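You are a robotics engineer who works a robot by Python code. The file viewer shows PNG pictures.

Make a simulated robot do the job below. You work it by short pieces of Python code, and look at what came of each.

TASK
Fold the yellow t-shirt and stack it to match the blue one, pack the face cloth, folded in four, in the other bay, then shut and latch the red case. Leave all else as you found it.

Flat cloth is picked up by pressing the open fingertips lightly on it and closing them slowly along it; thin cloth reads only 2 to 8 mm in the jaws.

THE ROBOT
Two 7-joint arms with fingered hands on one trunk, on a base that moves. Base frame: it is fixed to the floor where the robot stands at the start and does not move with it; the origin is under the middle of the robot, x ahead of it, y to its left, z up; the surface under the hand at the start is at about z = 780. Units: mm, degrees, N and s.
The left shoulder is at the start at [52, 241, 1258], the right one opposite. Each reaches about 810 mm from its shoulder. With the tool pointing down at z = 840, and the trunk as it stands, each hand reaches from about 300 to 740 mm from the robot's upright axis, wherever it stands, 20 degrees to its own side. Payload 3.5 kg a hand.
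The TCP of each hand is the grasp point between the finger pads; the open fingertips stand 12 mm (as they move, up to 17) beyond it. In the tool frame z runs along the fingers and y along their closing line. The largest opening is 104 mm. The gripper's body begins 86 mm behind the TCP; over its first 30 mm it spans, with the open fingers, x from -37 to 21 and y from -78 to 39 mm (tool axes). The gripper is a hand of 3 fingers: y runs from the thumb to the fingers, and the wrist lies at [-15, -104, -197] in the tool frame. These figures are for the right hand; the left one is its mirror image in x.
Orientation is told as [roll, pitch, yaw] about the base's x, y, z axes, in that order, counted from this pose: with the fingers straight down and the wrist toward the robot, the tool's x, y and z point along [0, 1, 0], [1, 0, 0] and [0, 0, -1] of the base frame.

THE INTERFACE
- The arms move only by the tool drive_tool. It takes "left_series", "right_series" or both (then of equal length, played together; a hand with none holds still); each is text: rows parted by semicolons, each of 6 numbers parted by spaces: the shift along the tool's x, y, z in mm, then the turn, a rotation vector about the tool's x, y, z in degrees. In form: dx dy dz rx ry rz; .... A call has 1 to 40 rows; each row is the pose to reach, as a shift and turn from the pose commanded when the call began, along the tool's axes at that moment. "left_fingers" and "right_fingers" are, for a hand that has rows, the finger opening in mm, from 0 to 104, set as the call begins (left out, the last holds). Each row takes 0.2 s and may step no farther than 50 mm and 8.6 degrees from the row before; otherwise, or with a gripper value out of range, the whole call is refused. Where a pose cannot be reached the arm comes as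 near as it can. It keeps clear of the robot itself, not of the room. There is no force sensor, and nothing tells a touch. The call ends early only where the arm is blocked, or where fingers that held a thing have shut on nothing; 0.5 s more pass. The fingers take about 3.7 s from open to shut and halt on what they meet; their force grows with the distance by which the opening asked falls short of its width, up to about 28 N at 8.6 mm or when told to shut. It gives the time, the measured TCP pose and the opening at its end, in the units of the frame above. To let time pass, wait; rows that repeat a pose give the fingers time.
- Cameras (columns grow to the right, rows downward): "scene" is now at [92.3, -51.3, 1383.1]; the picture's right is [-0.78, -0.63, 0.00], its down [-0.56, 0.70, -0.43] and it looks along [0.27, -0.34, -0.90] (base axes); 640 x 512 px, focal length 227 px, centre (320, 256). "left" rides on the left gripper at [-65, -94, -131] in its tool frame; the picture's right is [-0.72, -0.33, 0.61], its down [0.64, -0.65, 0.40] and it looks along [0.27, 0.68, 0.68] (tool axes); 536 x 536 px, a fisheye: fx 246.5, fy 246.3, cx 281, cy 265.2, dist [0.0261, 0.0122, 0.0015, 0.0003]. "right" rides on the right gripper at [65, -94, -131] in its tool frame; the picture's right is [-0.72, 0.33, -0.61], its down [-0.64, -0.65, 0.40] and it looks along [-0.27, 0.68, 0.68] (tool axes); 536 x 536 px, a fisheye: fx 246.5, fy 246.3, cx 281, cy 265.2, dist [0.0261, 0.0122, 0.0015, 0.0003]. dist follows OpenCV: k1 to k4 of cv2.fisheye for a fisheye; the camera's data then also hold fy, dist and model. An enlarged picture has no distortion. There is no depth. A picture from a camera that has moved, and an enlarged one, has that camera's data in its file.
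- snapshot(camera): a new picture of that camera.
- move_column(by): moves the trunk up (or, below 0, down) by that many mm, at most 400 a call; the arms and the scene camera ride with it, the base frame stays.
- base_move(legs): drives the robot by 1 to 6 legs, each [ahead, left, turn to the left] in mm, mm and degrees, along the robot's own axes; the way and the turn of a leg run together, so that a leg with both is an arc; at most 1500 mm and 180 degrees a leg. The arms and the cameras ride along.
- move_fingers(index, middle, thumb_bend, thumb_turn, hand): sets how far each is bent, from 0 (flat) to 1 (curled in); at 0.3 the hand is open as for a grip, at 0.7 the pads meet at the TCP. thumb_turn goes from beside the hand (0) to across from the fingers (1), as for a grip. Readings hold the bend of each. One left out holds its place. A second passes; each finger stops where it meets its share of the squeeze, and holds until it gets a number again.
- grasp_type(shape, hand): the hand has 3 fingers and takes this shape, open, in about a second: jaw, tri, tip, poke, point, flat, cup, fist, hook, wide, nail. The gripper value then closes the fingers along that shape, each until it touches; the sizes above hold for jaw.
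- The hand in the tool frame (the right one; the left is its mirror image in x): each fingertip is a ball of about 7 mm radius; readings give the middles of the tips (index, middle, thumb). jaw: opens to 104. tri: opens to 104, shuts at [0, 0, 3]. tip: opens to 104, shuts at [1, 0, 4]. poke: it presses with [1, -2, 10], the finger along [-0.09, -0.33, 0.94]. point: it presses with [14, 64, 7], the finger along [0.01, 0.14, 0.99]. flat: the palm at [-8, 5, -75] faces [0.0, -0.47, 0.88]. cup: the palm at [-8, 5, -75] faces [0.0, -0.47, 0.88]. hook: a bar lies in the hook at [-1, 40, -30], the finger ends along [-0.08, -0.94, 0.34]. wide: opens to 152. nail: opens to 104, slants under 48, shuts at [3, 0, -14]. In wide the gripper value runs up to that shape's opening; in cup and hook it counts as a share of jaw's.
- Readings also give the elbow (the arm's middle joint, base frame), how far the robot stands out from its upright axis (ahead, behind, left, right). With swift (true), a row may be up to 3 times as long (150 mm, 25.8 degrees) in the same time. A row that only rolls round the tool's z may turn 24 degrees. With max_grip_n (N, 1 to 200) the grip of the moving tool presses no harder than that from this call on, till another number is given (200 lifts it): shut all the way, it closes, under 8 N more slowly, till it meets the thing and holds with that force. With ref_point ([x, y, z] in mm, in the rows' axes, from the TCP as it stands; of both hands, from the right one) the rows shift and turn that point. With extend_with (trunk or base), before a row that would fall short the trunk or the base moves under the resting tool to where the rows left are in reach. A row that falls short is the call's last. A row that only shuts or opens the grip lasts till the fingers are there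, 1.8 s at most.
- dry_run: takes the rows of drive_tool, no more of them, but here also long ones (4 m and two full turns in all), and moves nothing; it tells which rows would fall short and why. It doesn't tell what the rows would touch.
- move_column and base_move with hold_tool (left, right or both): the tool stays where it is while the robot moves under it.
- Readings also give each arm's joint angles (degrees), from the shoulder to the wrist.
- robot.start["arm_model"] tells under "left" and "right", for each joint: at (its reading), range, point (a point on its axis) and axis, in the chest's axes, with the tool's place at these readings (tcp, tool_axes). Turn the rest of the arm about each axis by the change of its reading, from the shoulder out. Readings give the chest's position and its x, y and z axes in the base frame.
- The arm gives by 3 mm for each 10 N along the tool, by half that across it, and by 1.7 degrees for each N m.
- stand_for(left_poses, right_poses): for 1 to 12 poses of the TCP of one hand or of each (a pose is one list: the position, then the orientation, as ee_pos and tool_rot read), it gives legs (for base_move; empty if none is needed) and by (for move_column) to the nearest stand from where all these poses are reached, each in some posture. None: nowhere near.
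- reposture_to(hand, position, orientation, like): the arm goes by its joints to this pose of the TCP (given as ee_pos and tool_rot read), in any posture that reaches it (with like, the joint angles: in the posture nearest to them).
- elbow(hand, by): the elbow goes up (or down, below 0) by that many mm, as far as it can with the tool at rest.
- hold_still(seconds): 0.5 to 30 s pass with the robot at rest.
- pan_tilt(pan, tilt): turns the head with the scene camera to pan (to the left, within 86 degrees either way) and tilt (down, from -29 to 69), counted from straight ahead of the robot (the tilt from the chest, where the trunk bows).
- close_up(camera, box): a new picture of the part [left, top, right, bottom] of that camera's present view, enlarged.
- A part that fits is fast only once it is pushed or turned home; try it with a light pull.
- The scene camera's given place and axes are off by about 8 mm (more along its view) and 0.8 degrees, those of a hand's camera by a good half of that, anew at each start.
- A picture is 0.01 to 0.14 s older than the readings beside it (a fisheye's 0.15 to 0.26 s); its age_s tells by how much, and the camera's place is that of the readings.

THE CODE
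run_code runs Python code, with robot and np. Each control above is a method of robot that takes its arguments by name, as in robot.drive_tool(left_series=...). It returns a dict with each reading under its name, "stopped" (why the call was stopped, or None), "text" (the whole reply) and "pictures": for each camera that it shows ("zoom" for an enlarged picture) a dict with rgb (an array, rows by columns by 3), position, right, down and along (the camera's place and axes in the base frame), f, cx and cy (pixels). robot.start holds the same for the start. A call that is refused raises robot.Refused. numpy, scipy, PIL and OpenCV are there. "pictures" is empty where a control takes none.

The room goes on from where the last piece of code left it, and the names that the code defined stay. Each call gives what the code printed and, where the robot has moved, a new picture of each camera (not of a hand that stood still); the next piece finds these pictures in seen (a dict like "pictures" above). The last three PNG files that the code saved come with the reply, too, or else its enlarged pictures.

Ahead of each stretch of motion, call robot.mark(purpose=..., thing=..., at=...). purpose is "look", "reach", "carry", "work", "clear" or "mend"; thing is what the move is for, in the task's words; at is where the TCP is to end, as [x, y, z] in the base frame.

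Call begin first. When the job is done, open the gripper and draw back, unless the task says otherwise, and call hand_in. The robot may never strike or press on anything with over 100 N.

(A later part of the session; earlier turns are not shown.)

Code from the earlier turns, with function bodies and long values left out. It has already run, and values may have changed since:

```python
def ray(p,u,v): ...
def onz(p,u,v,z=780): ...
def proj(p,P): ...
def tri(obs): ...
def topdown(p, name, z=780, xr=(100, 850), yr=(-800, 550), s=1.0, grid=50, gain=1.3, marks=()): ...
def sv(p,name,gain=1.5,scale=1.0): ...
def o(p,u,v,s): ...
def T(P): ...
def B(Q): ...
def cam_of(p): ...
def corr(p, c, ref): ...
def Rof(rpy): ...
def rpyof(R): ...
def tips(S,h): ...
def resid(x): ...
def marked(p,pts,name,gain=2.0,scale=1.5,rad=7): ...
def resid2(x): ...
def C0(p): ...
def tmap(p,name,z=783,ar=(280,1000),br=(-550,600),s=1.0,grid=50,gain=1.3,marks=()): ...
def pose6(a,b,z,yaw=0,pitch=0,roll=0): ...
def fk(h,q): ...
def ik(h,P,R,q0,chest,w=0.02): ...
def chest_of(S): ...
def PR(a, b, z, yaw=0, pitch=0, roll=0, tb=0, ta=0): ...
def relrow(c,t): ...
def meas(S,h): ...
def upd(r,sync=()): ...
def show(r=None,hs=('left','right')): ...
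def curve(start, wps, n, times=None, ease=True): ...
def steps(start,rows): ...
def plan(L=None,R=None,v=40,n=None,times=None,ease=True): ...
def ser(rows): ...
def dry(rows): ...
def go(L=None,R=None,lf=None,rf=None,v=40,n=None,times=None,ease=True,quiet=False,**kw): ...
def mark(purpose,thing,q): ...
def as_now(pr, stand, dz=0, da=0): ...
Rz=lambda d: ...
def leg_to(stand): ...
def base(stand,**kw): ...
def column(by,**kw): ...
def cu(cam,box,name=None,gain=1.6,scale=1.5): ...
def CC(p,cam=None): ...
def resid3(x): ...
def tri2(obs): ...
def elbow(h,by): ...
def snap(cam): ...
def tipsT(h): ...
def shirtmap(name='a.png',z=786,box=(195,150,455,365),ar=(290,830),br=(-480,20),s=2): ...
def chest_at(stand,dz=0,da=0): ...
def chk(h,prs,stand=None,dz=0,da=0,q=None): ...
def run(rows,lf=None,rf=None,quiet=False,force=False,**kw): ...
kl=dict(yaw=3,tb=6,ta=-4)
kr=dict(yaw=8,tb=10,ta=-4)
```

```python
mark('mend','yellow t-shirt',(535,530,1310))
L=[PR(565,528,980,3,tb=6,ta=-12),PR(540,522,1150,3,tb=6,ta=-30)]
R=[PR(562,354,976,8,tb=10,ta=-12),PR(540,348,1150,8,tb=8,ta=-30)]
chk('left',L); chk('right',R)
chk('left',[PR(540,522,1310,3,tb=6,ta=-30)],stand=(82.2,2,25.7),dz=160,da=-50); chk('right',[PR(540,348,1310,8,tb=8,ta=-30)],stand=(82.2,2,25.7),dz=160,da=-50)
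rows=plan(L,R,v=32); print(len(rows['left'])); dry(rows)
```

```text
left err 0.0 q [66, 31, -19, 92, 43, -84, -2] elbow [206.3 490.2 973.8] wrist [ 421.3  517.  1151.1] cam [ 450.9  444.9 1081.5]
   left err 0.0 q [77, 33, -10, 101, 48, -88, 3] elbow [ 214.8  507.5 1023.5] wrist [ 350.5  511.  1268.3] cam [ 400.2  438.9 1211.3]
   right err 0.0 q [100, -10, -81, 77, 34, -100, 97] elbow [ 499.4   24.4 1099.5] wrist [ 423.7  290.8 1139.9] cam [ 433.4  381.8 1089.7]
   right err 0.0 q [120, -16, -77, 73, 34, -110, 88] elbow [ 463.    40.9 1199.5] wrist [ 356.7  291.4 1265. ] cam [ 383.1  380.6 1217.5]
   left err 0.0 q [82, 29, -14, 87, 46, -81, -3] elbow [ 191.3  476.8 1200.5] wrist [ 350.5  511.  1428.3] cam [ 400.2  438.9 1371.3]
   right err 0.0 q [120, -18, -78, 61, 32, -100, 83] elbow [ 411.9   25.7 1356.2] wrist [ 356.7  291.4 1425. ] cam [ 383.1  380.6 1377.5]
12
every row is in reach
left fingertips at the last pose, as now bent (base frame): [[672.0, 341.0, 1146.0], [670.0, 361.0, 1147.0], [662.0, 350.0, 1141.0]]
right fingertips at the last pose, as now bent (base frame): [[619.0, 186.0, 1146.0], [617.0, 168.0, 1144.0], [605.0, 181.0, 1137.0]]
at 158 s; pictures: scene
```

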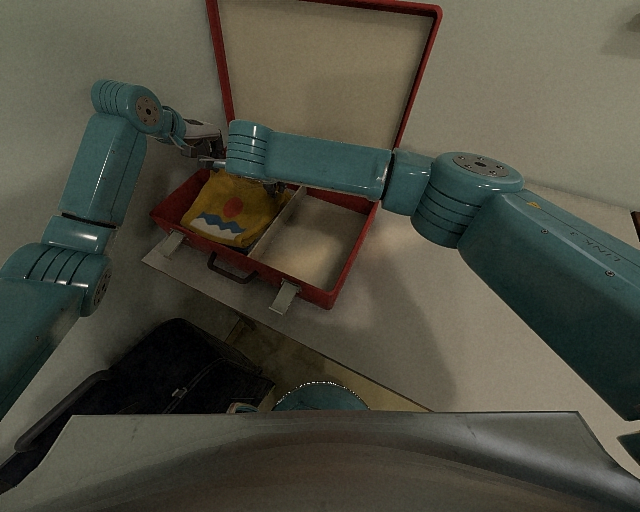

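```python
L=[PR(562,527,980,4,tb=6,ta=-12),PR(528,516,1140,8,tb=4,ta=-33)]
R=[PR(564,353,976,10,tb=10,ta=-12),PR(548,343,1140,16,tb=5,ta=-33)]
go(L,R,v=32)
```

```text
left tcp [ 528.3  517.  1138. ] err [ 0.3  1.  -2. ] rpyT [ -1.6 -33.    9.7] w 0.0 elbow [ 199.6  505.5 1000. ] q [71, 34, -7, 107, 47, -86, 10]
right tcp [ 548.2  343.2 1137.8] err [ 0.2  0.2 -2.2] rpyT [ -5.1 -33.   18.6] w 0.0 elbow [ 460.8   21.8 1238. ] q [129, -13, -90, 78, 47, -101, 90]
t 161.3 base [82.2  2. ] 25.7 chest [ 149.2   33.2 1113.1] travel [-206.0, 548.0]
at 161 s; pictures: scene, right, left
```

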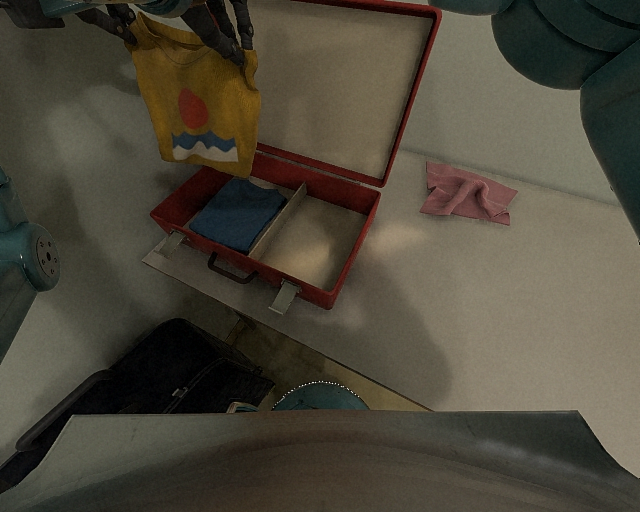

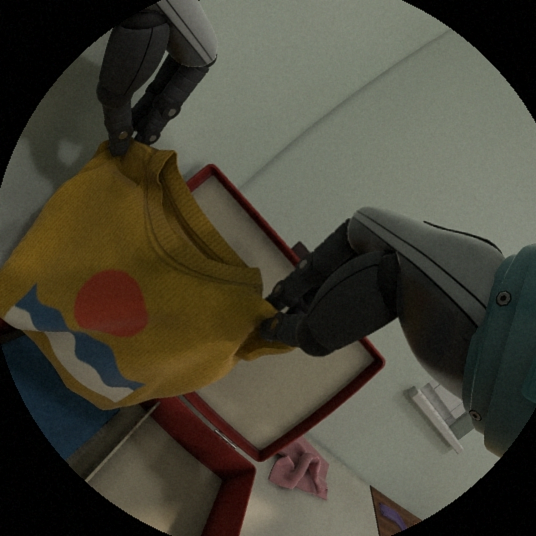

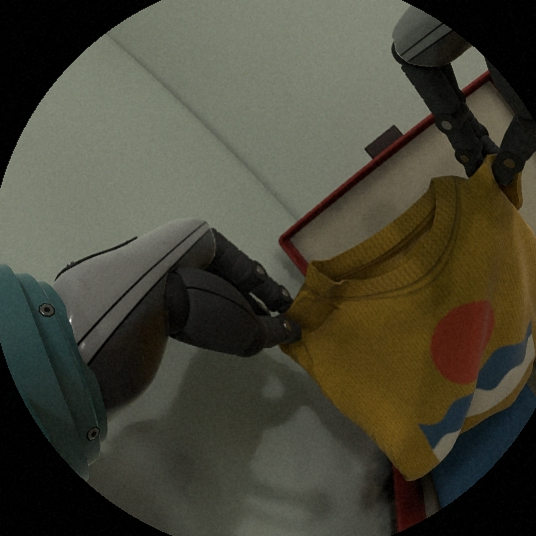

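```python
show()
q2=cu('scene',[90,0,310,200],'q2.png',gain=2.0,scale=1.6)
q1=cu('left',[250,130,530,480],'q1.png',gain=2.4,scale=1.7); q3=cu('right',[0,110,320,430],'q3.png',gain=2.4,scale=1.7)
```

```text
left tcp [ 528.3  517.  1138. ] err [ 0.3  1.  -2. ] rpyT [ -1.6 -33.    9.7] w 0.0 elbow [ 199.6  505.5 1000. ] q [71, 34, -7, 107, 47, -86, 10]
right tcp [ 548.2  343.2 1137.8] err [ 0.2  0.2 -2.2] rpyT [ -5.1 -33.   18.6] w 0.0 elbow [ 460.8   21.8 1238. ] q [129, -13, -90, 78, 47, -101, 90]
t 161.3 base [82.2  2. ] 25.7 chest [ 149.2   33.2 1113.1] travel [-206.0, 548.0]
at 163 s; pictures: q2.png, q1.png, q3.png
```

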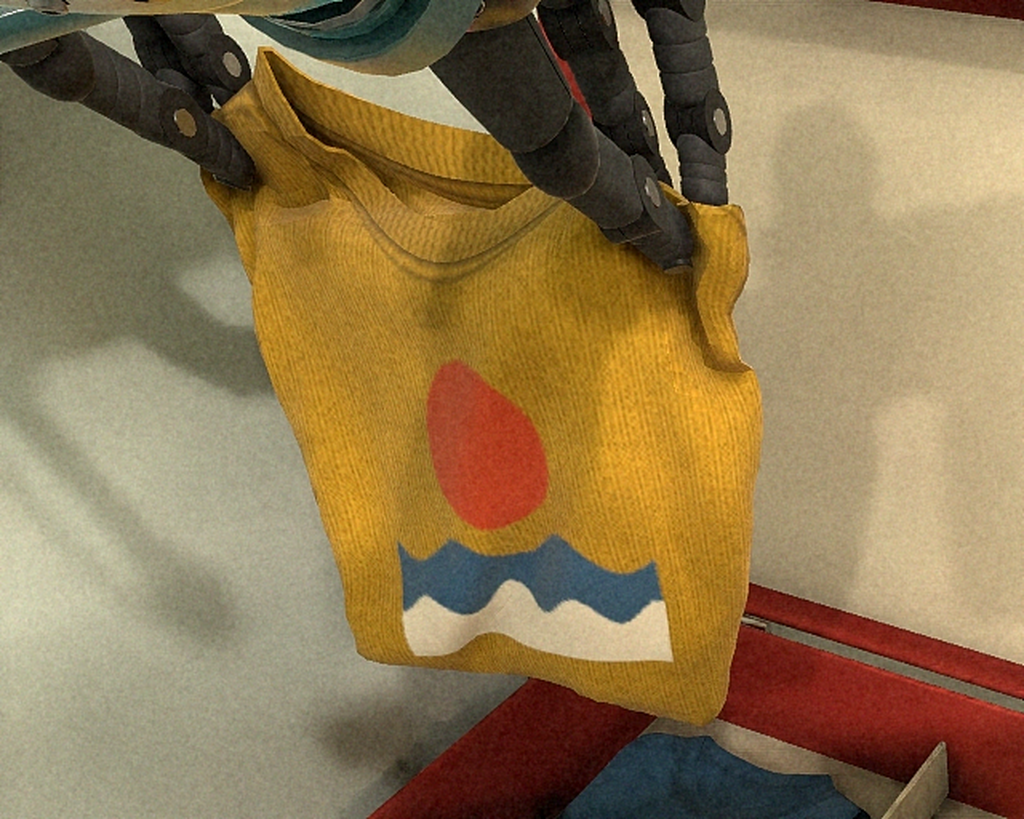

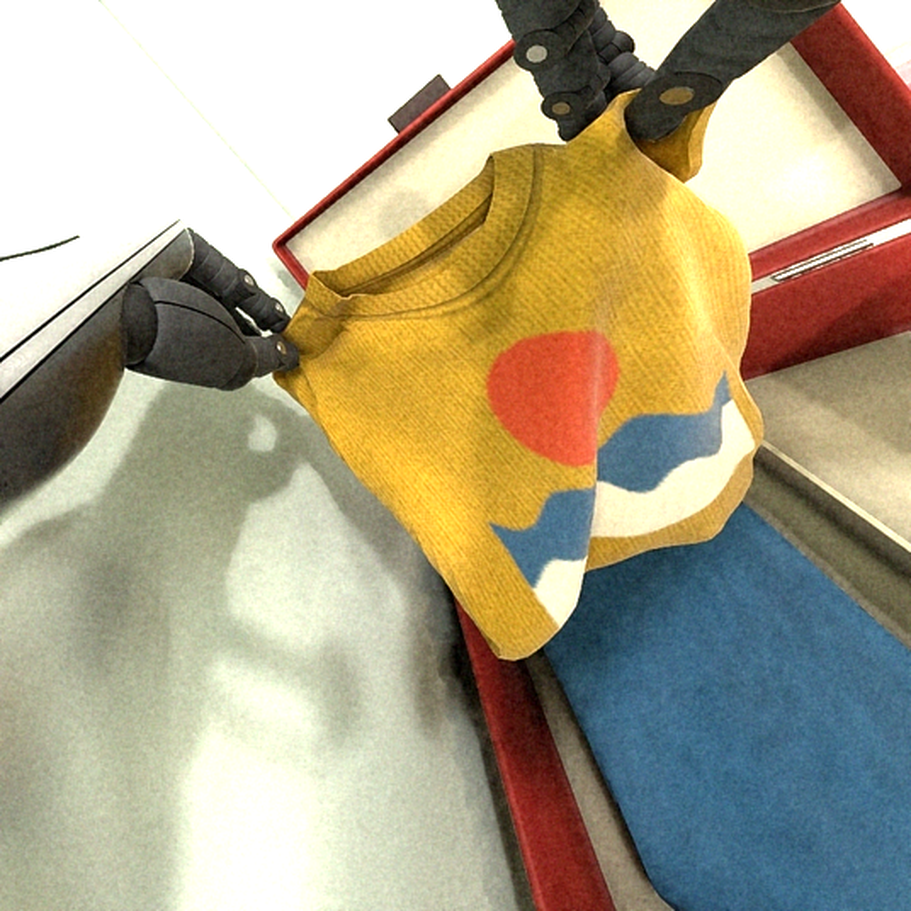

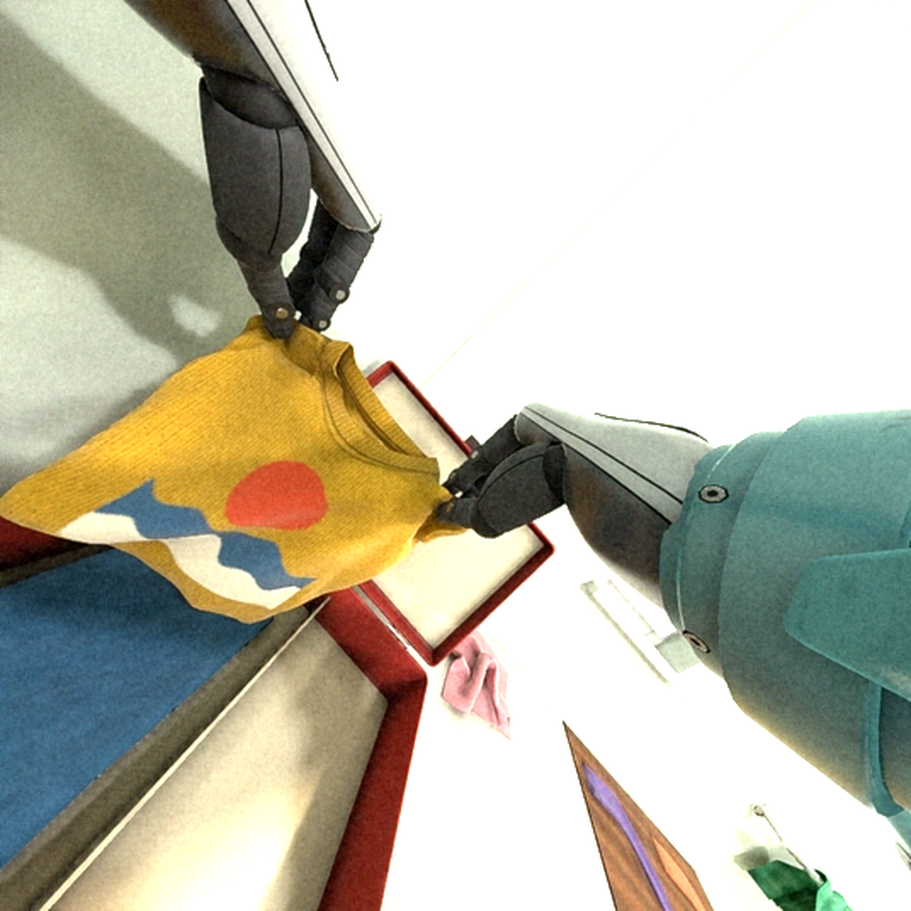

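```python
bl=cu('scene',[170,160,320,280],'bl.png',gain=2.2,scale=1.5)
tmap(CC(bl),'blm.png',z=805,ar=(380,690),br=(310,580),s=3,grid=20,gain=2.2)
S1=(30,-310,0)
for a_,ta_,yw in ((375,0,15),(390,0,15),(390,-10,15),(400,-15,20),(760,-25,0),(790,-25,0),(790,-35,0)):
    print(a_,ta_,yw)
    chk('left',[PR(a_,-233,800,-yw,ta=ta_)],stand=S1,q=[20,40,-30,120,40,-80,0]); chk('right',[PR(a_,-407,800,yw,ta=ta_)],stand=S1,q=[20,40,-30,120,40,-80,0])
```

```text
375 0 15
   left err 19.3 q [31, 21, -56, 141, 2, -110, 46] elbow [231.3  13.6 838.3] wrist [ 296.5 -208.9  995.2] cam [ 267.4 -271.5  931. ]
   right err 26.7 q [28, 22, -51, 141, 4, -109, 42] elbow [ 220.3 -641.9  836.5] wrist [ 305.8 -427.2  994.4] cam [ 267.4 -368.5  931. ]
390 0 15
   left err 10.6 q [26, 19, -49, 141, 1, -108, 39] elbow [212.9   5.3 829.3] wrist [ 303.7 -200.2  996.2] cam [ 282.4 -271.5  931. ]
   right err 17.5 q [25, 20, -45, 141, 4, -107, 37] elbow [ 207.1 -635.9  830.2] wrist [ 312.  -435.8  995.5] cam [ 282.4 -368.5  931. ]
390 -10 15
   left err 21.5 q [31, 24, -64, 141, -12, -102, 49] elbow [225.4  30.8 841.9] wrist [ 274.  -212.8  970.8] cam [ 261.3 -271.5  910.3]
   right err 29.9 q [14, 16, -47, 141, -17, -96, 30] elbow [ 152.9 -616.5  814.4] wrist [ 281.6 -421.1  968.1] cam [ 261.3 -368.5  910.3]
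400 -15 20
   left err 20.9 q [28, 28, -64, 141, -15, -93, 46] elbow [212.6  47.5 844.2] wrist [ 270.6 -202.   957. ] cam [ 259.3 -261.9  897.9]
   right err 29.0 q [6, 15, -41, 141, -19, -83, 19] elbow [ 110.7 -609.4  811.7] wrist [ 276.7 -433.6  952.6] cam [ 259.3 -378.1  897.9]
760 -25 0
   left err 0.0 q [53, 1, -33, 69, -14, -51, 40] elbow [339.3 -83.8 896.2] wrist [ 582.  -217.9  934.7] cam [ 619.4 -298.   879. ]
   right err 0.0 q [52, 2, -31, 70, -12, -51, 38] elbow [ 335.5 -548.   892.9] wrist [ 582.  -422.1  934.6] cam [ 619.4 -342.   879. ]
790 -25 0
   left err 0.0 q [60, -1, -33, 56, -13, -45, 42] elbow [361.2 -94.2 921.9] wrist [ 612.  -217.9  934.7] cam [ 649.4 -298.   879. ]
   right err 0.0 q [59, 0, -32, 58, -11, -45, 39] elbow [ 357.7 -537.8  917.7] wrist [ 612.  -422.1  934.6] cam [ 649.4 -342.   879. ]
790 -35 0
   left err 0.0 q [53, -2, -30, 60, -29, -36, 50] elbow [338.7 -97.4 896.8] wrist [ 591.3 -217.9  901.8] cam [ 637.9 -298.   853.4]
   right err 0.0 q [52, -2, -27, 61, -27, -35, 45] elbow [ 333.4 -530.4  891.8] wrist [ 591.4 -422.1  901.7] cam [ 637.9 -342.   853.4]
at 163 s; pictures: bl.png, blm.png
```

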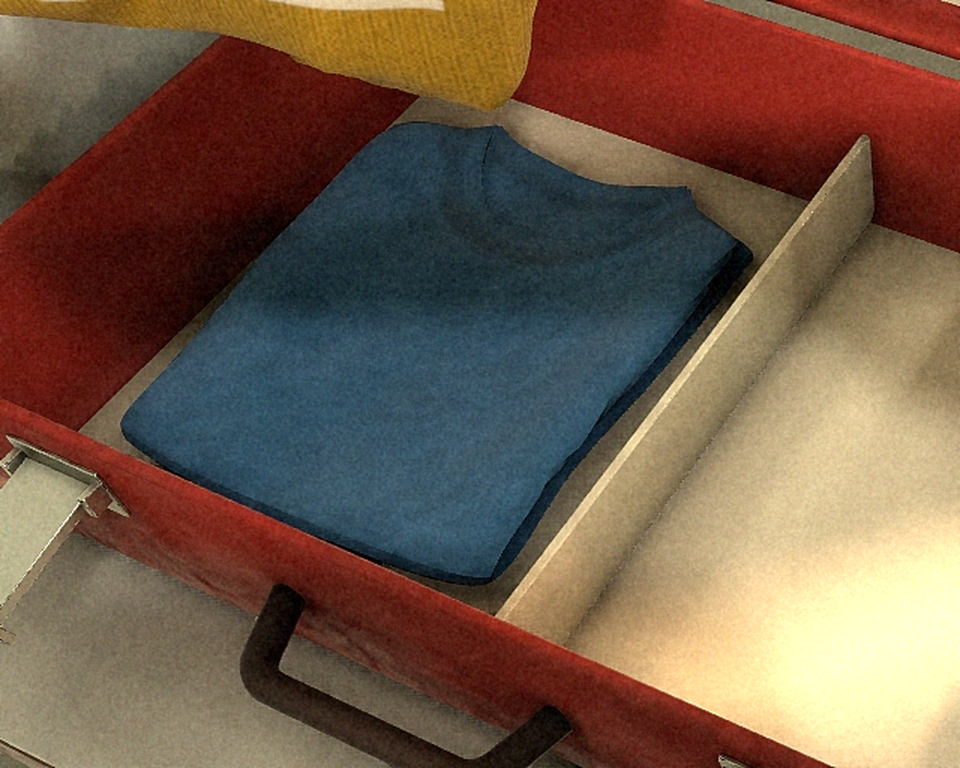

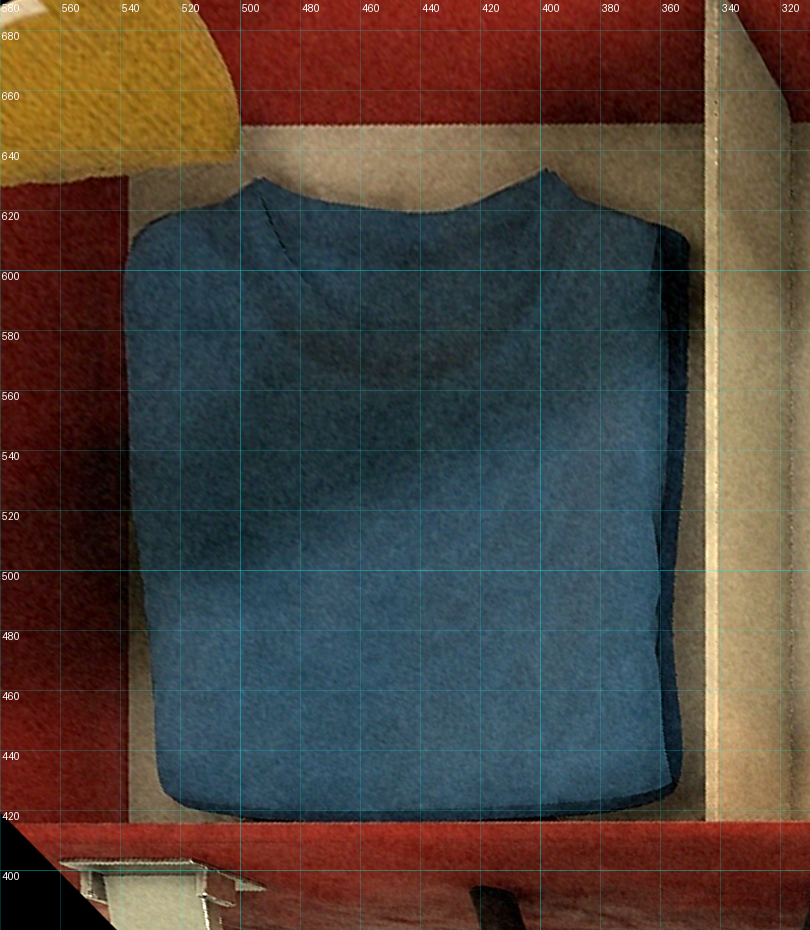

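```python
for S1,dz,da in (((0,-310,0),0,0),((10,-310,0),40,-13),((20,-310,0),70,-23)):
  print(S1,dz)
  for a_,ta_,yw in ((375,0,10),(385,-12,12),(770,-20,0),(795,-30,0)):
    print(a_,ta_,yw,end='')
    chk('right',[PR(a_,-397,800,yw,ta=ta_)],stand=S1,dz=dz,da=da,q=[20,40,-30,120,40,-80,0])
```

```text
(0, -310, 0) 0
375 0 10   right err 2.8 q [21, 14, -43, 141, -5, -107, 34] elbow [ 157.5 -606.2  817.9] wrist [ 277.7 -427.7  996.9] cam [ 271.1 -349.3  931. ]
385 -12 12   right err 10.5 q [12, 14, -44, 141, -19, -92, 29] elbow [ 111.5 -606.1  811.4] wrist [ 254.5 -424.1  968.7] cam [ 254.6 -353.   906.2]
770 -20 0   right err 0.0 q [66, -2, -35, 48, -5, -46, 38] elbow [ 348.6 -525.8  948.2] wrist [ 604.4 -412.1  949.6] cam [ 636.9 -332.   890.9]
795 -30 0   right err 0.1 q [65, -4, -34, 40, -21, -32, 50] elbow [ 347.3 -514.9  948.1] wrist [ 606.  -412.1  918.6] cam [ 648.1 -332.   866.4]
(10, -310, 0) 40
375 0 10   right err 0.0 q [14, 15, -41, 137, -8, -97, 32] elbow [ 118.8 -612.7  853.5] wrist [ 274.8 -430.   997.2] cam [ 271.1 -349.3  931. ]
385 -12 12   right err 0.0 q [5, 16, -41, 138, -20, -80, 29] elbow [  72.2 -616.8  853.5] wrist [ 247.2 -433.5  972.3] cam [ 254.6 -353.   906.2]
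770 -20 0   right err 0.1 q [67, -4, -37, 36, -8, -37, 43] elbow [ 347.1 -513.4  993.1] wrist [ 604.4 -412.1  949.6] cam [ 636.9 -332.   890.9]
795 -30 0   right err 0.3 q [72, -7, -47, 19, -29, -22, 74] elbow [ 355.7 -492.4 1015.7] wrist [ 605.8 -412.2  918.7] cam [ 648.1 -332.   866.4]
(20, -310, 0) 70
375 0 10   right err 0.0 q [10, 16, -41, 133, -10, -89, 32] elbow [  99.4 -615.7  882.8] wrist [ 274.8 -430.   997.2] cam [ 271.1 -349.3  931. ]
385 -12 12   right err 0.0 q [1, 16, -40, 133, -21, -73, 30] elbow [  54.4 -616.7  885.1] wrist [ 247.2 -433.5  972.3] cam [ 254.6 -353.   906.2]
770 -20 0   right err 0.1 q [70, -7, -41, 23, -10, -28, 50] elbow [ 352.4 -496.9 1037.6] wrist [ 604.3 -412.2  949.6] cam [ 636.9 -332.   890.9]
795 -30 0   right err 11.3 q [72, -9, -58, 12, -36, -18, 92] elbow [ 352.9 -482.  1045.2] wrist [ 595.9 -416.8  922.5] cam [ 648.1 -332.   866.4]
at 163 s; pictures: none, as the robot has not moved
```

```python
S1=(2,-310,0)
mark('mend','yellow t-shirt',(395,-310,797))
L=[as_now(PR(520,-223,1090,-4,ta=-25),S1)]; R=[as_now(PR(520,-397,1090,4,ta=-25),S1)]
print(T(L[0][0]),T(R[0][0])); chk('left',L); chk('right',R)
go(L,R,v=36)
print(leg_to(S1))
r=base(S1)
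```

```text
[ 511.2  305.1 1090. ] [ 586.7  148.3 1090. ]
   left err 0.0 q [95, 26, -56, 129, 36, -112, 68] elbow [ 267.1  481.6 1089.8] wrist [ 342.3  248.5 1225.2] cam [ 406.3  189.9 1167.2]
   right err 0.0 q [124, 34, -87, 129, 52, -92, 88] elbow [ 555.5 -201.6 1208.9] wrist [ 437.1   51.5 1225.2] cam [ 431.3  138.1 1167.2]
left tcp [ 511.6  305.8 1088.5] err [ 0.4  0.7 -1.5] rpyT [  2.  -25.1  21.3] w 0.0 elbow [ 276.   469.7 1065. ] q [90, 23, -51, 129, 31, -115, 62]
right tcp [ 586.6  147.9 1088. ] err [-0.1 -0.4 -2. ] rpyT [ -1.7 -25.   29.8] w 0.0 elbow [ 556.1 -201.4 1206. ] q [124, 34, -86, 129, 51, -93, 88]
t 164.8 base [82.2  2. ] 25.7 chest [ 149.    33.3 1112.6] travel [-206.0, 548.0]
[-148.8, -288.8, -25.7]
left tcp [ 518.1 -224.4 1088.7] err [0. 0. 0.] rpyT [  1.9 -25.   -4.7] w 0.0 elbow [ 378.1   26.5 1065. ] q [90, 23, -51, 129, 31, -115, 62]
right tcp [ 516.4 -398.8 1088. ] err [0. 0. 0.] rpyT [ -1.7 -25.    3.8] w 0.0 elbow [ 336.4 -699.2 1206. ] q [124, 34, -86, 129, 52, -93, 88]
t 167.2 base [  -1.7 -311.5] -0.4 chest [  72.9 -310.8 1112.5] travel [-206.0, 548.0]
at 167 s; pictures: scene, right, left
```

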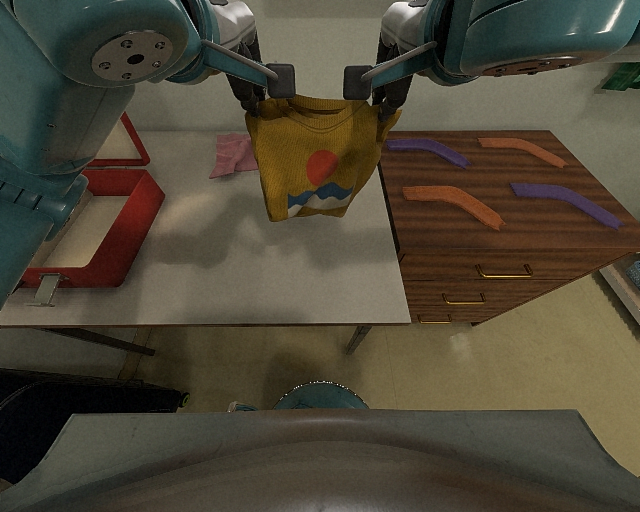

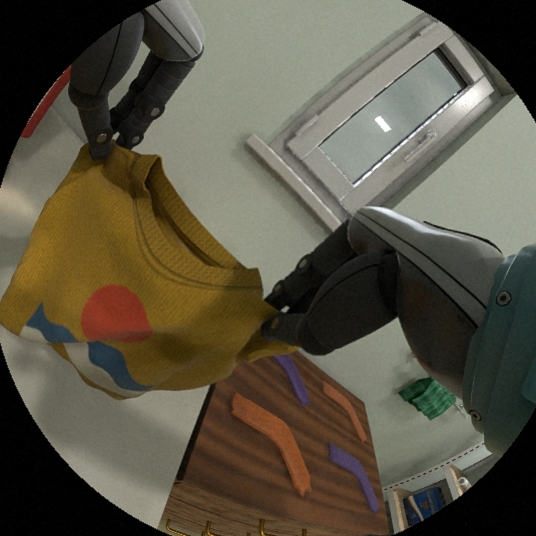

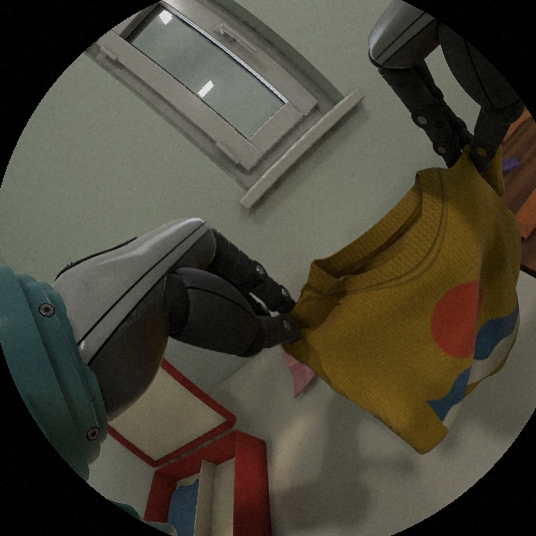

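```python
def two(a,z,ta=0,yw=0,bc=-311,w=174,da=0,tb=0):
    return PR(a+da,bc+w/2,z,-yw,ta=ta,tb=-tb),PR(a-da,bc-w/2,z,yw,ta=ta,tb=tb)
W=[two(625,1005,-25,4),two(570,935,-25,4),two(480,850,-15,6),two(400,803,-3,8)]
L=[w[0] for w in W]; R=[w[1] for w in W]
chk('left',L); chk('right',R)
rows=plan(L,R,v=32); print(len(rows['left'])); dry(rows)
```

```text
left err 0.0 q [81, 26, -58, 110, 20, -90, 58] elbow [ 363.5   37.2 1021.4] wrist [ 448.2 -201.7 1140.3] cam [ 480.5 -282.3 1082.2]
   left err 0.0 q [71, 30, -64, 123, 11, -92, 65] elbow [336.3  56.4 977.9] wrist [ 393.2 -201.7 1070.3] cam [ 425.5 -282.3 1012.2]
   left err 0.0 q [61, 33, -70, 133, 9, -97, 70] elbow [302.3  70.1 939.1] wrist [ 330.2 -198.1 1014.1] cam [ 349.2 -278.8  950.6]
   left err 0.0 q [55, 34, -73, 139, 13, -102, 73] elbow [279.2  74.2 917.1] wrist [ 288.5 -194.6  994.7] cam [ 291.2 -275.3  928.5]
   right err 0.0 q [112, 31, -96, 110, 36, -75, 84] elbow [ 359.1 -685.4 1152.2] wrist [ 448.3 -420.3 1140.2] cam [ 480.5 -339.7 1082.2]
   right err 0.0 q [105, 33, -101, 122, 24, -82, 94] elbow [ 358.  -694.3 1114.9] wrist [ 393.3 -420.3 1070.2] cam [ 425.5 -339.7 1012.2]
   right err 0.0 q [97, 33, -106, 133, 22, -88, 100] elbow [ 354.9 -696.1 1074.2] wrist [ 330.2 -423.8 1014.1] cam [ 349.2 -343.2  950.6]
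   right err 0.0 q [91, 33, -109, 139, 26, -90, 103] elbow [ 351.1 -694.9 1048.7] wrist [ 288.6 -427.4  994.7] cam [ 291.2 -346.7  928.5]
23
every row is in reach
left fingertips at the last pose, as now bent (base frame): [[323.0, -336.0, 798.0], [326.0, -317.0, 801.0], [314.0, -326.0, 798.0]]
right fingertips at the last pose, as now bent (base frame): [[273.0, -488.0, 799.0], [267.0, -507.0, 800.0], [257.0, -494.0, 799.0]]
at 169 s; pictures: scene
```

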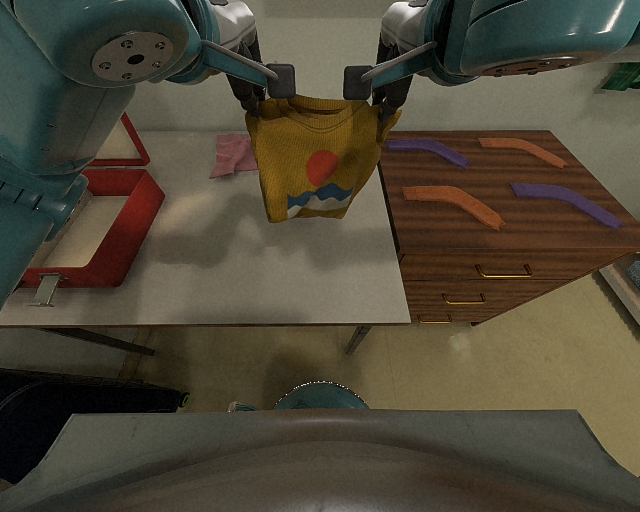

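```python
run(rows)
```

```text
left tcp [ 399.7 -224.5  803.3] err [-0.3 -0.5  0.3] rpyT [ 0.5 -2.9 -7.8] w 0.0 elbow [286.4  75.4 926. ] q [57, 34, -75, 139, 14, -102, 76]
right tcp [ 400.1 -398.2  803.4] err [ 0.1 -0.2  0.4] rpyT [-0.5 -3.1  7.8] w 0.0 elbow [ 349.9 -695.3 1045. ] q [91, 33, -108, 139, 26, -91, 103]
t 174.5 base [  -1.9 -311.9] -0.4 chest [  72.6 -311.1 1112.8] travel [-206.0, 548.0]
at 174 s; pictures: scene, right, left
```

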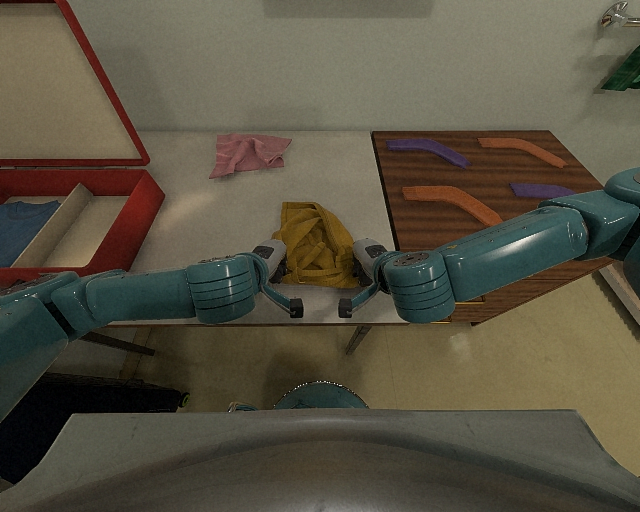

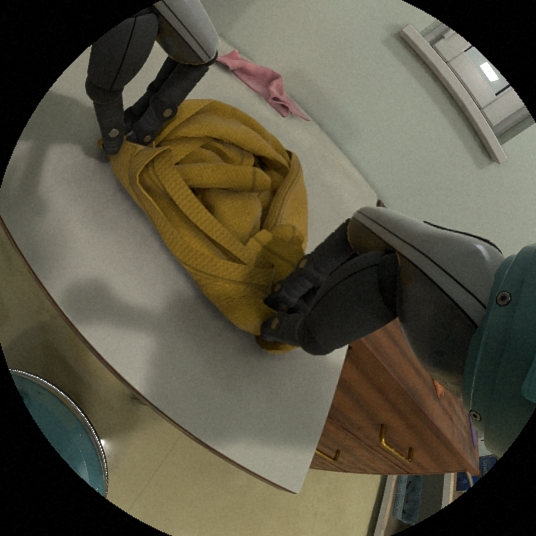

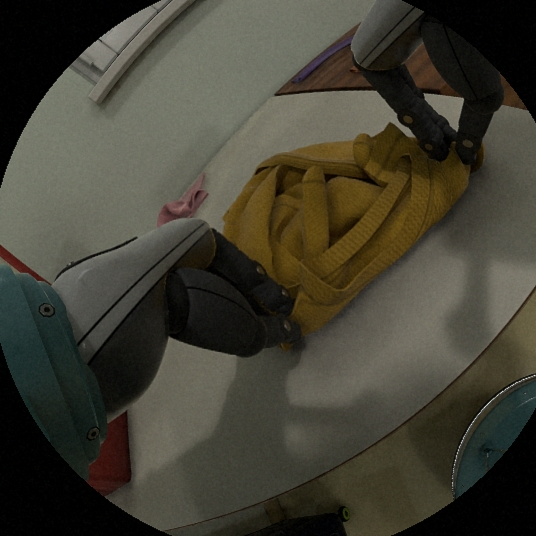

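```python
q2=cu('scene',[240,190,400,318],'q2.png',gain=1.8,scale=1.6)
q1=cu('left',[230,60,530,360],'q1.png',gain=1.8,scale=1.7); q3=cu('right',[40,60,340,360],'q3.png',gain=1.8,scale=1.7)
```

```text
at 177 s; pictures: q2.png, q1.png, q3.png
```

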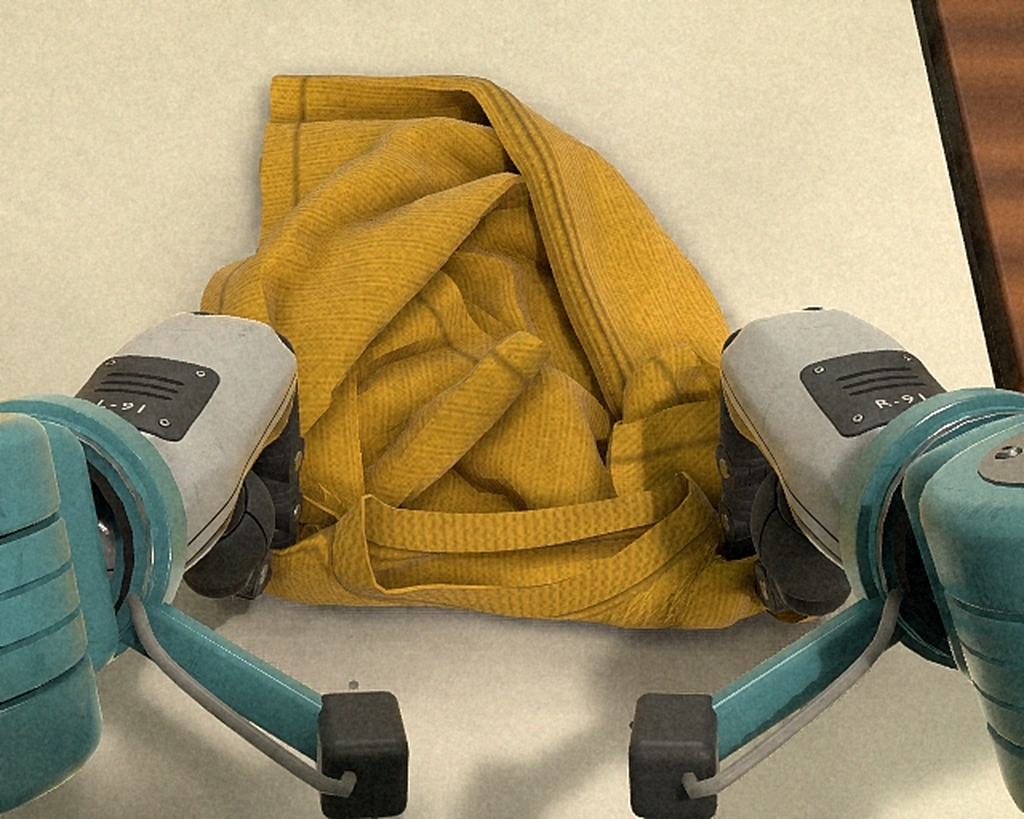

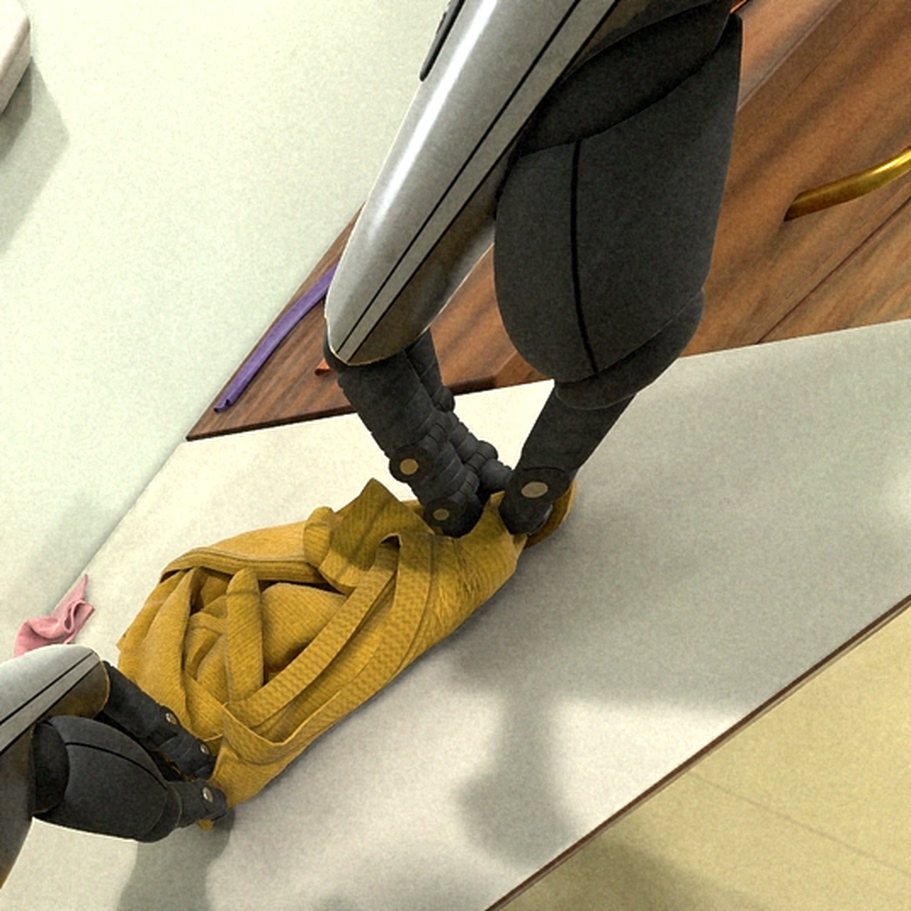

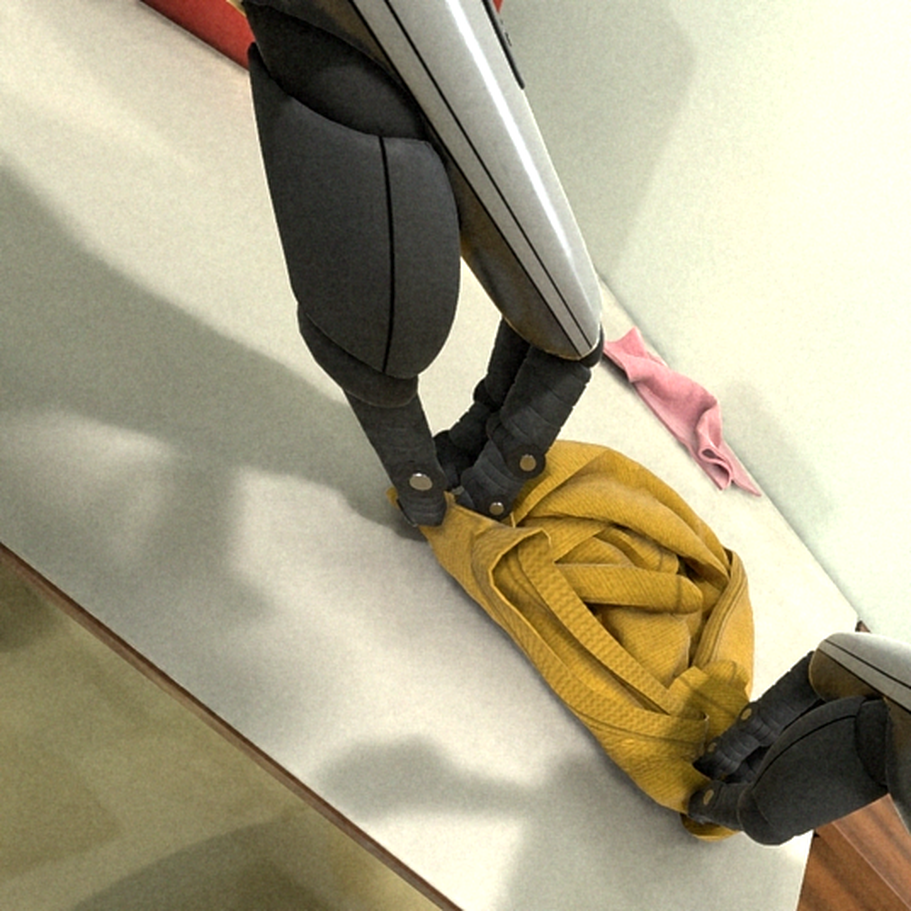

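```python
q2=cu('scene',[268,195,372,293],'q2.png',gain=1.7,scale=1.9)
q1=cu('left',[220,110,420,310],'q1.png',gain=1.9,scale=1.9); q3=cu('right',[120,90,330,300],'q3.png',gain=1.9,scale=1.9)
```

```text
at 179 s; pictures: q2.png, q1.png, q3.png
```

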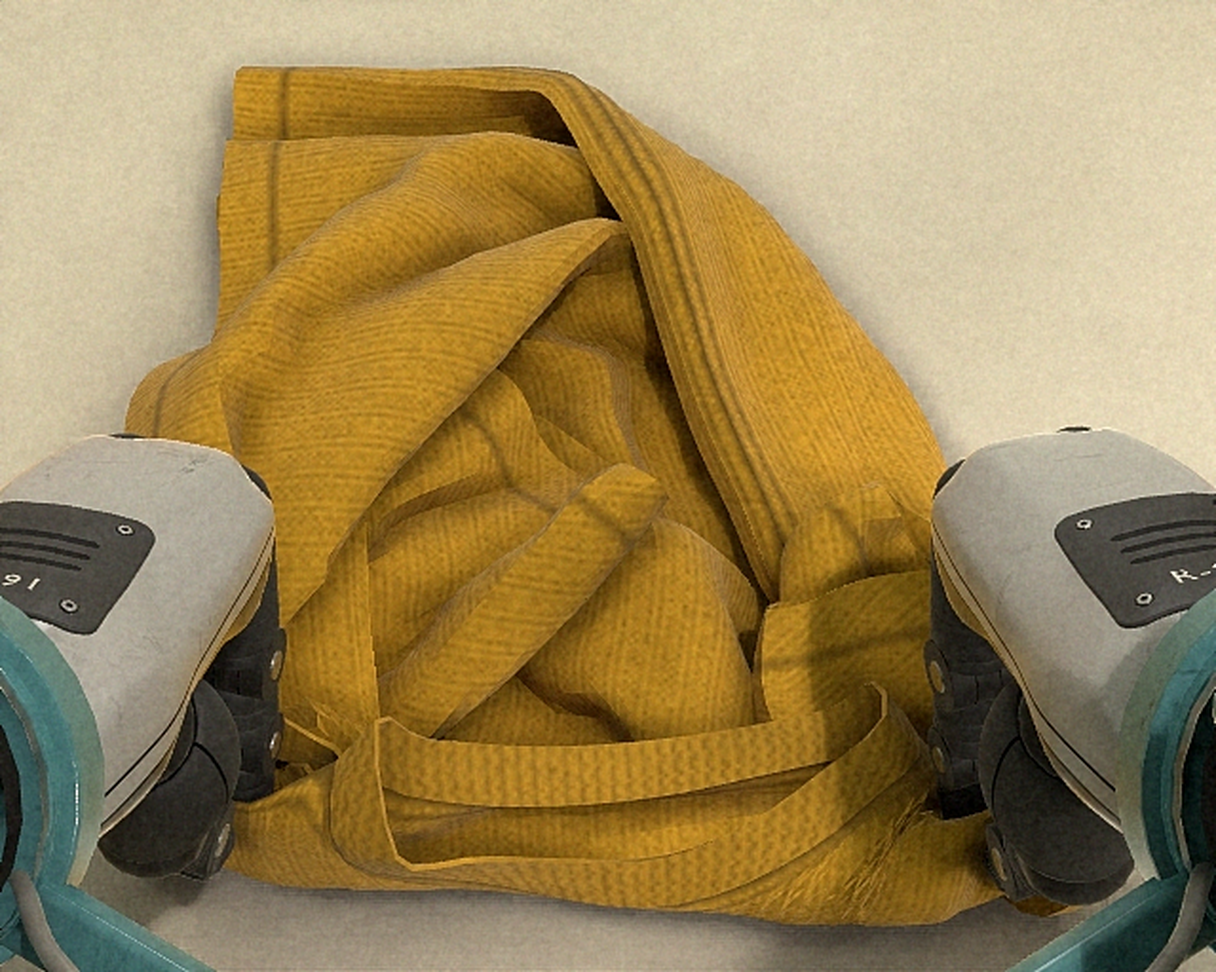

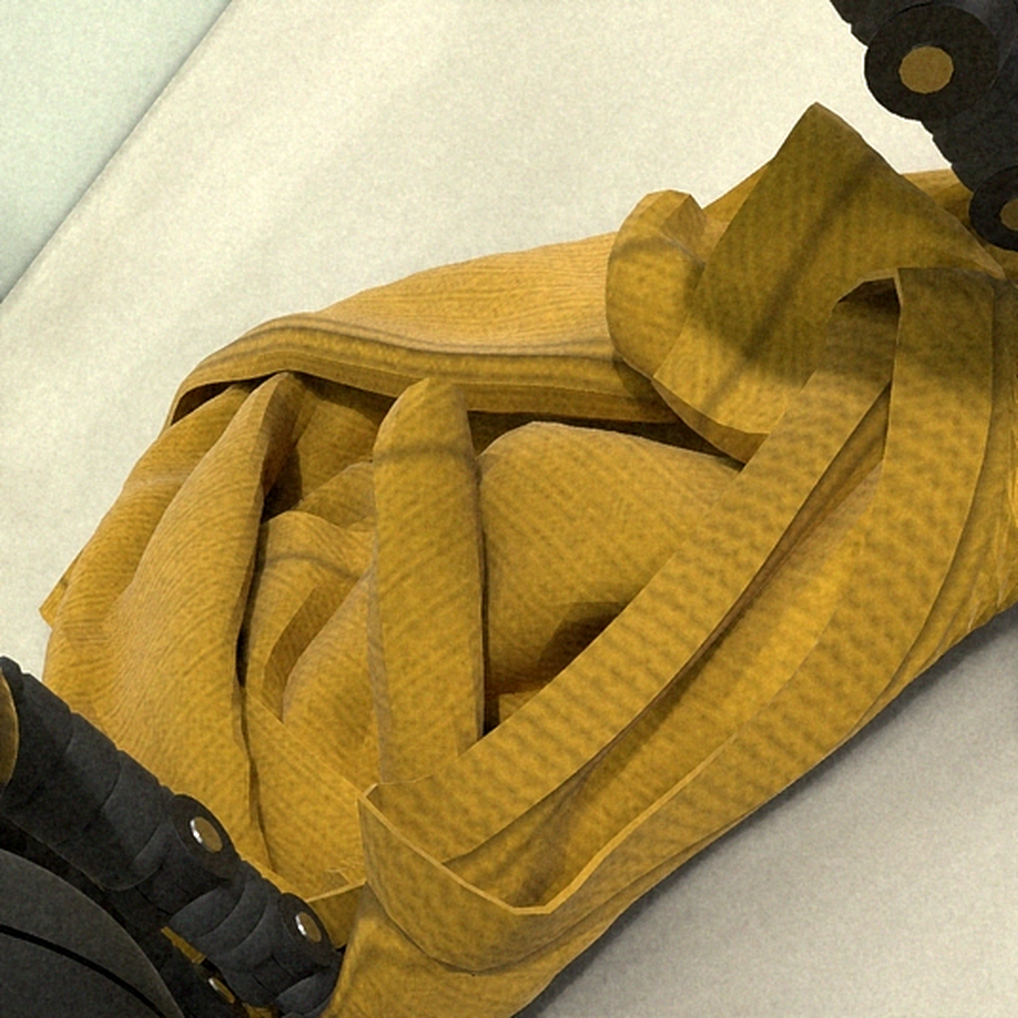

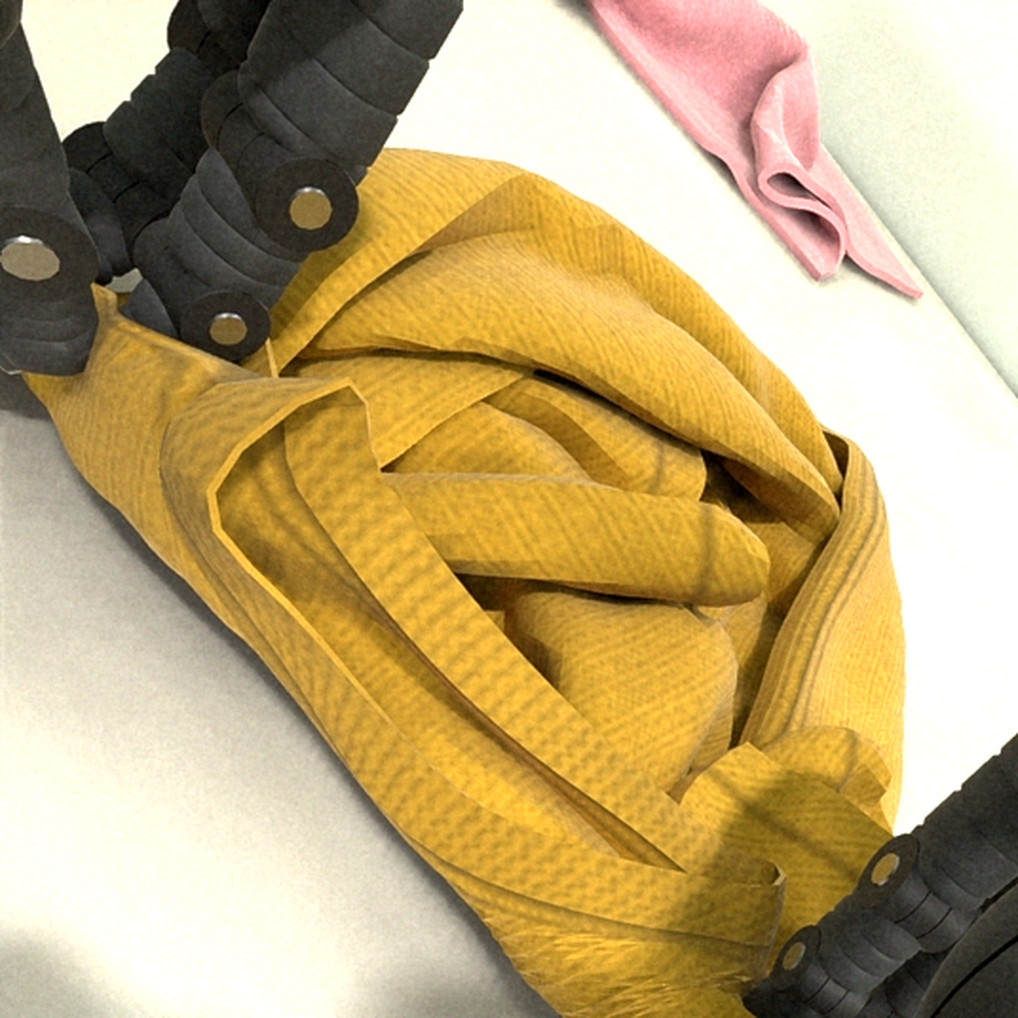

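```python
mark('mend','yellow t-shirt',(470,-300,815))
L=[PR(400,-224,804,-8,ta=-3),PR(402,-222,825,-8,ta=-3),PR(440,-200,885,-12,ta=-3)]
R=[PR(400,-398,804,8,ta=-3),PR(402,-400,825,8,ta=-3),PR(425,-425,885,12,ta=-3)]
go(L,R,lf=34,rf=34,n=9,times=[4,6,9],ease=False)
```

```text
left tcp [ 440.1 -200.5  885.4] err [ 0.1 -0.5  0.4] rpyT [  0.5  -2.8 -12. ] w 34.6 elbow [307.9  94.3 972. ] q [66, 38, -60, 139, 35, -102, 66]
right tcp [ 424.9 -424.9  885.6] err [-0.1  0.1  0.6] rpyT [-0.4 -2.9 12.1] w 35.2 elbow [ 327.8 -740.4 1104. ] q [102, 44, -98, 142, 44, -84, 90]
t 181.6 base [  -1.9 -311.9] -0.4 chest [  72.8 -311.1 1112.7] travel [-206.0, 548.0]
at 182 s; pictures: scene, right, left
```

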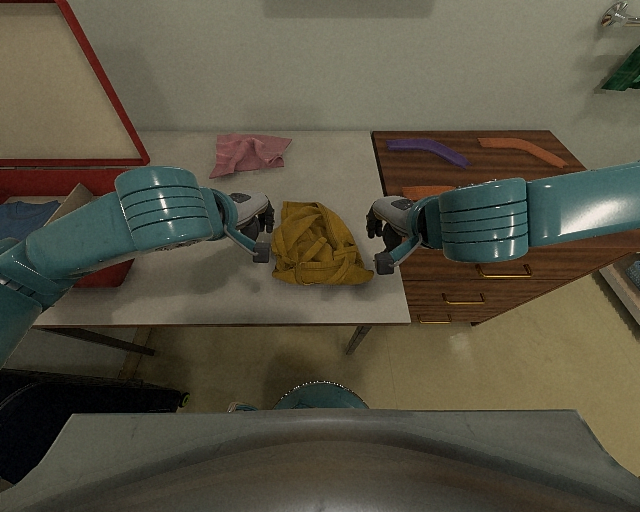

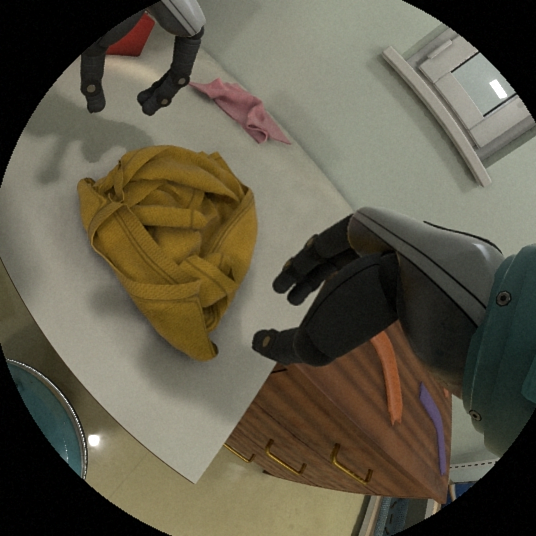

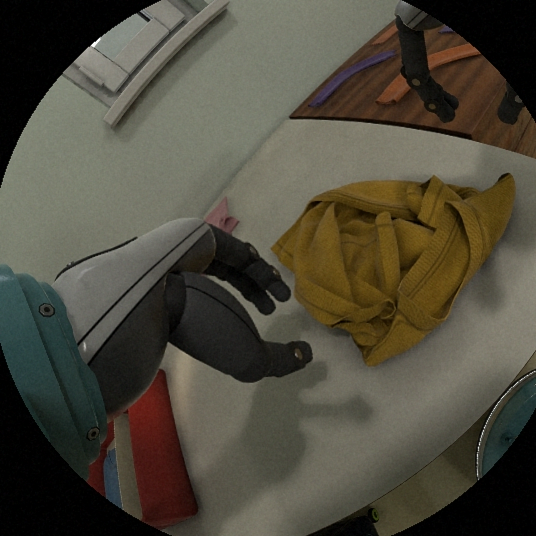

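```python
q2=cu('scene',[262,195,378,305],'q2.png',gain=1.7,scale=1.9)
q1=cu('left',[270,130,490,350],'q1.png',gain=1.9,scale=1.9); q3=cu('right',[90,130,310,350],'q3.png',gain=1.9,scale=1.9)
```

```text
at 182 s; pictures: q2.png, q1.png, q3.png
```

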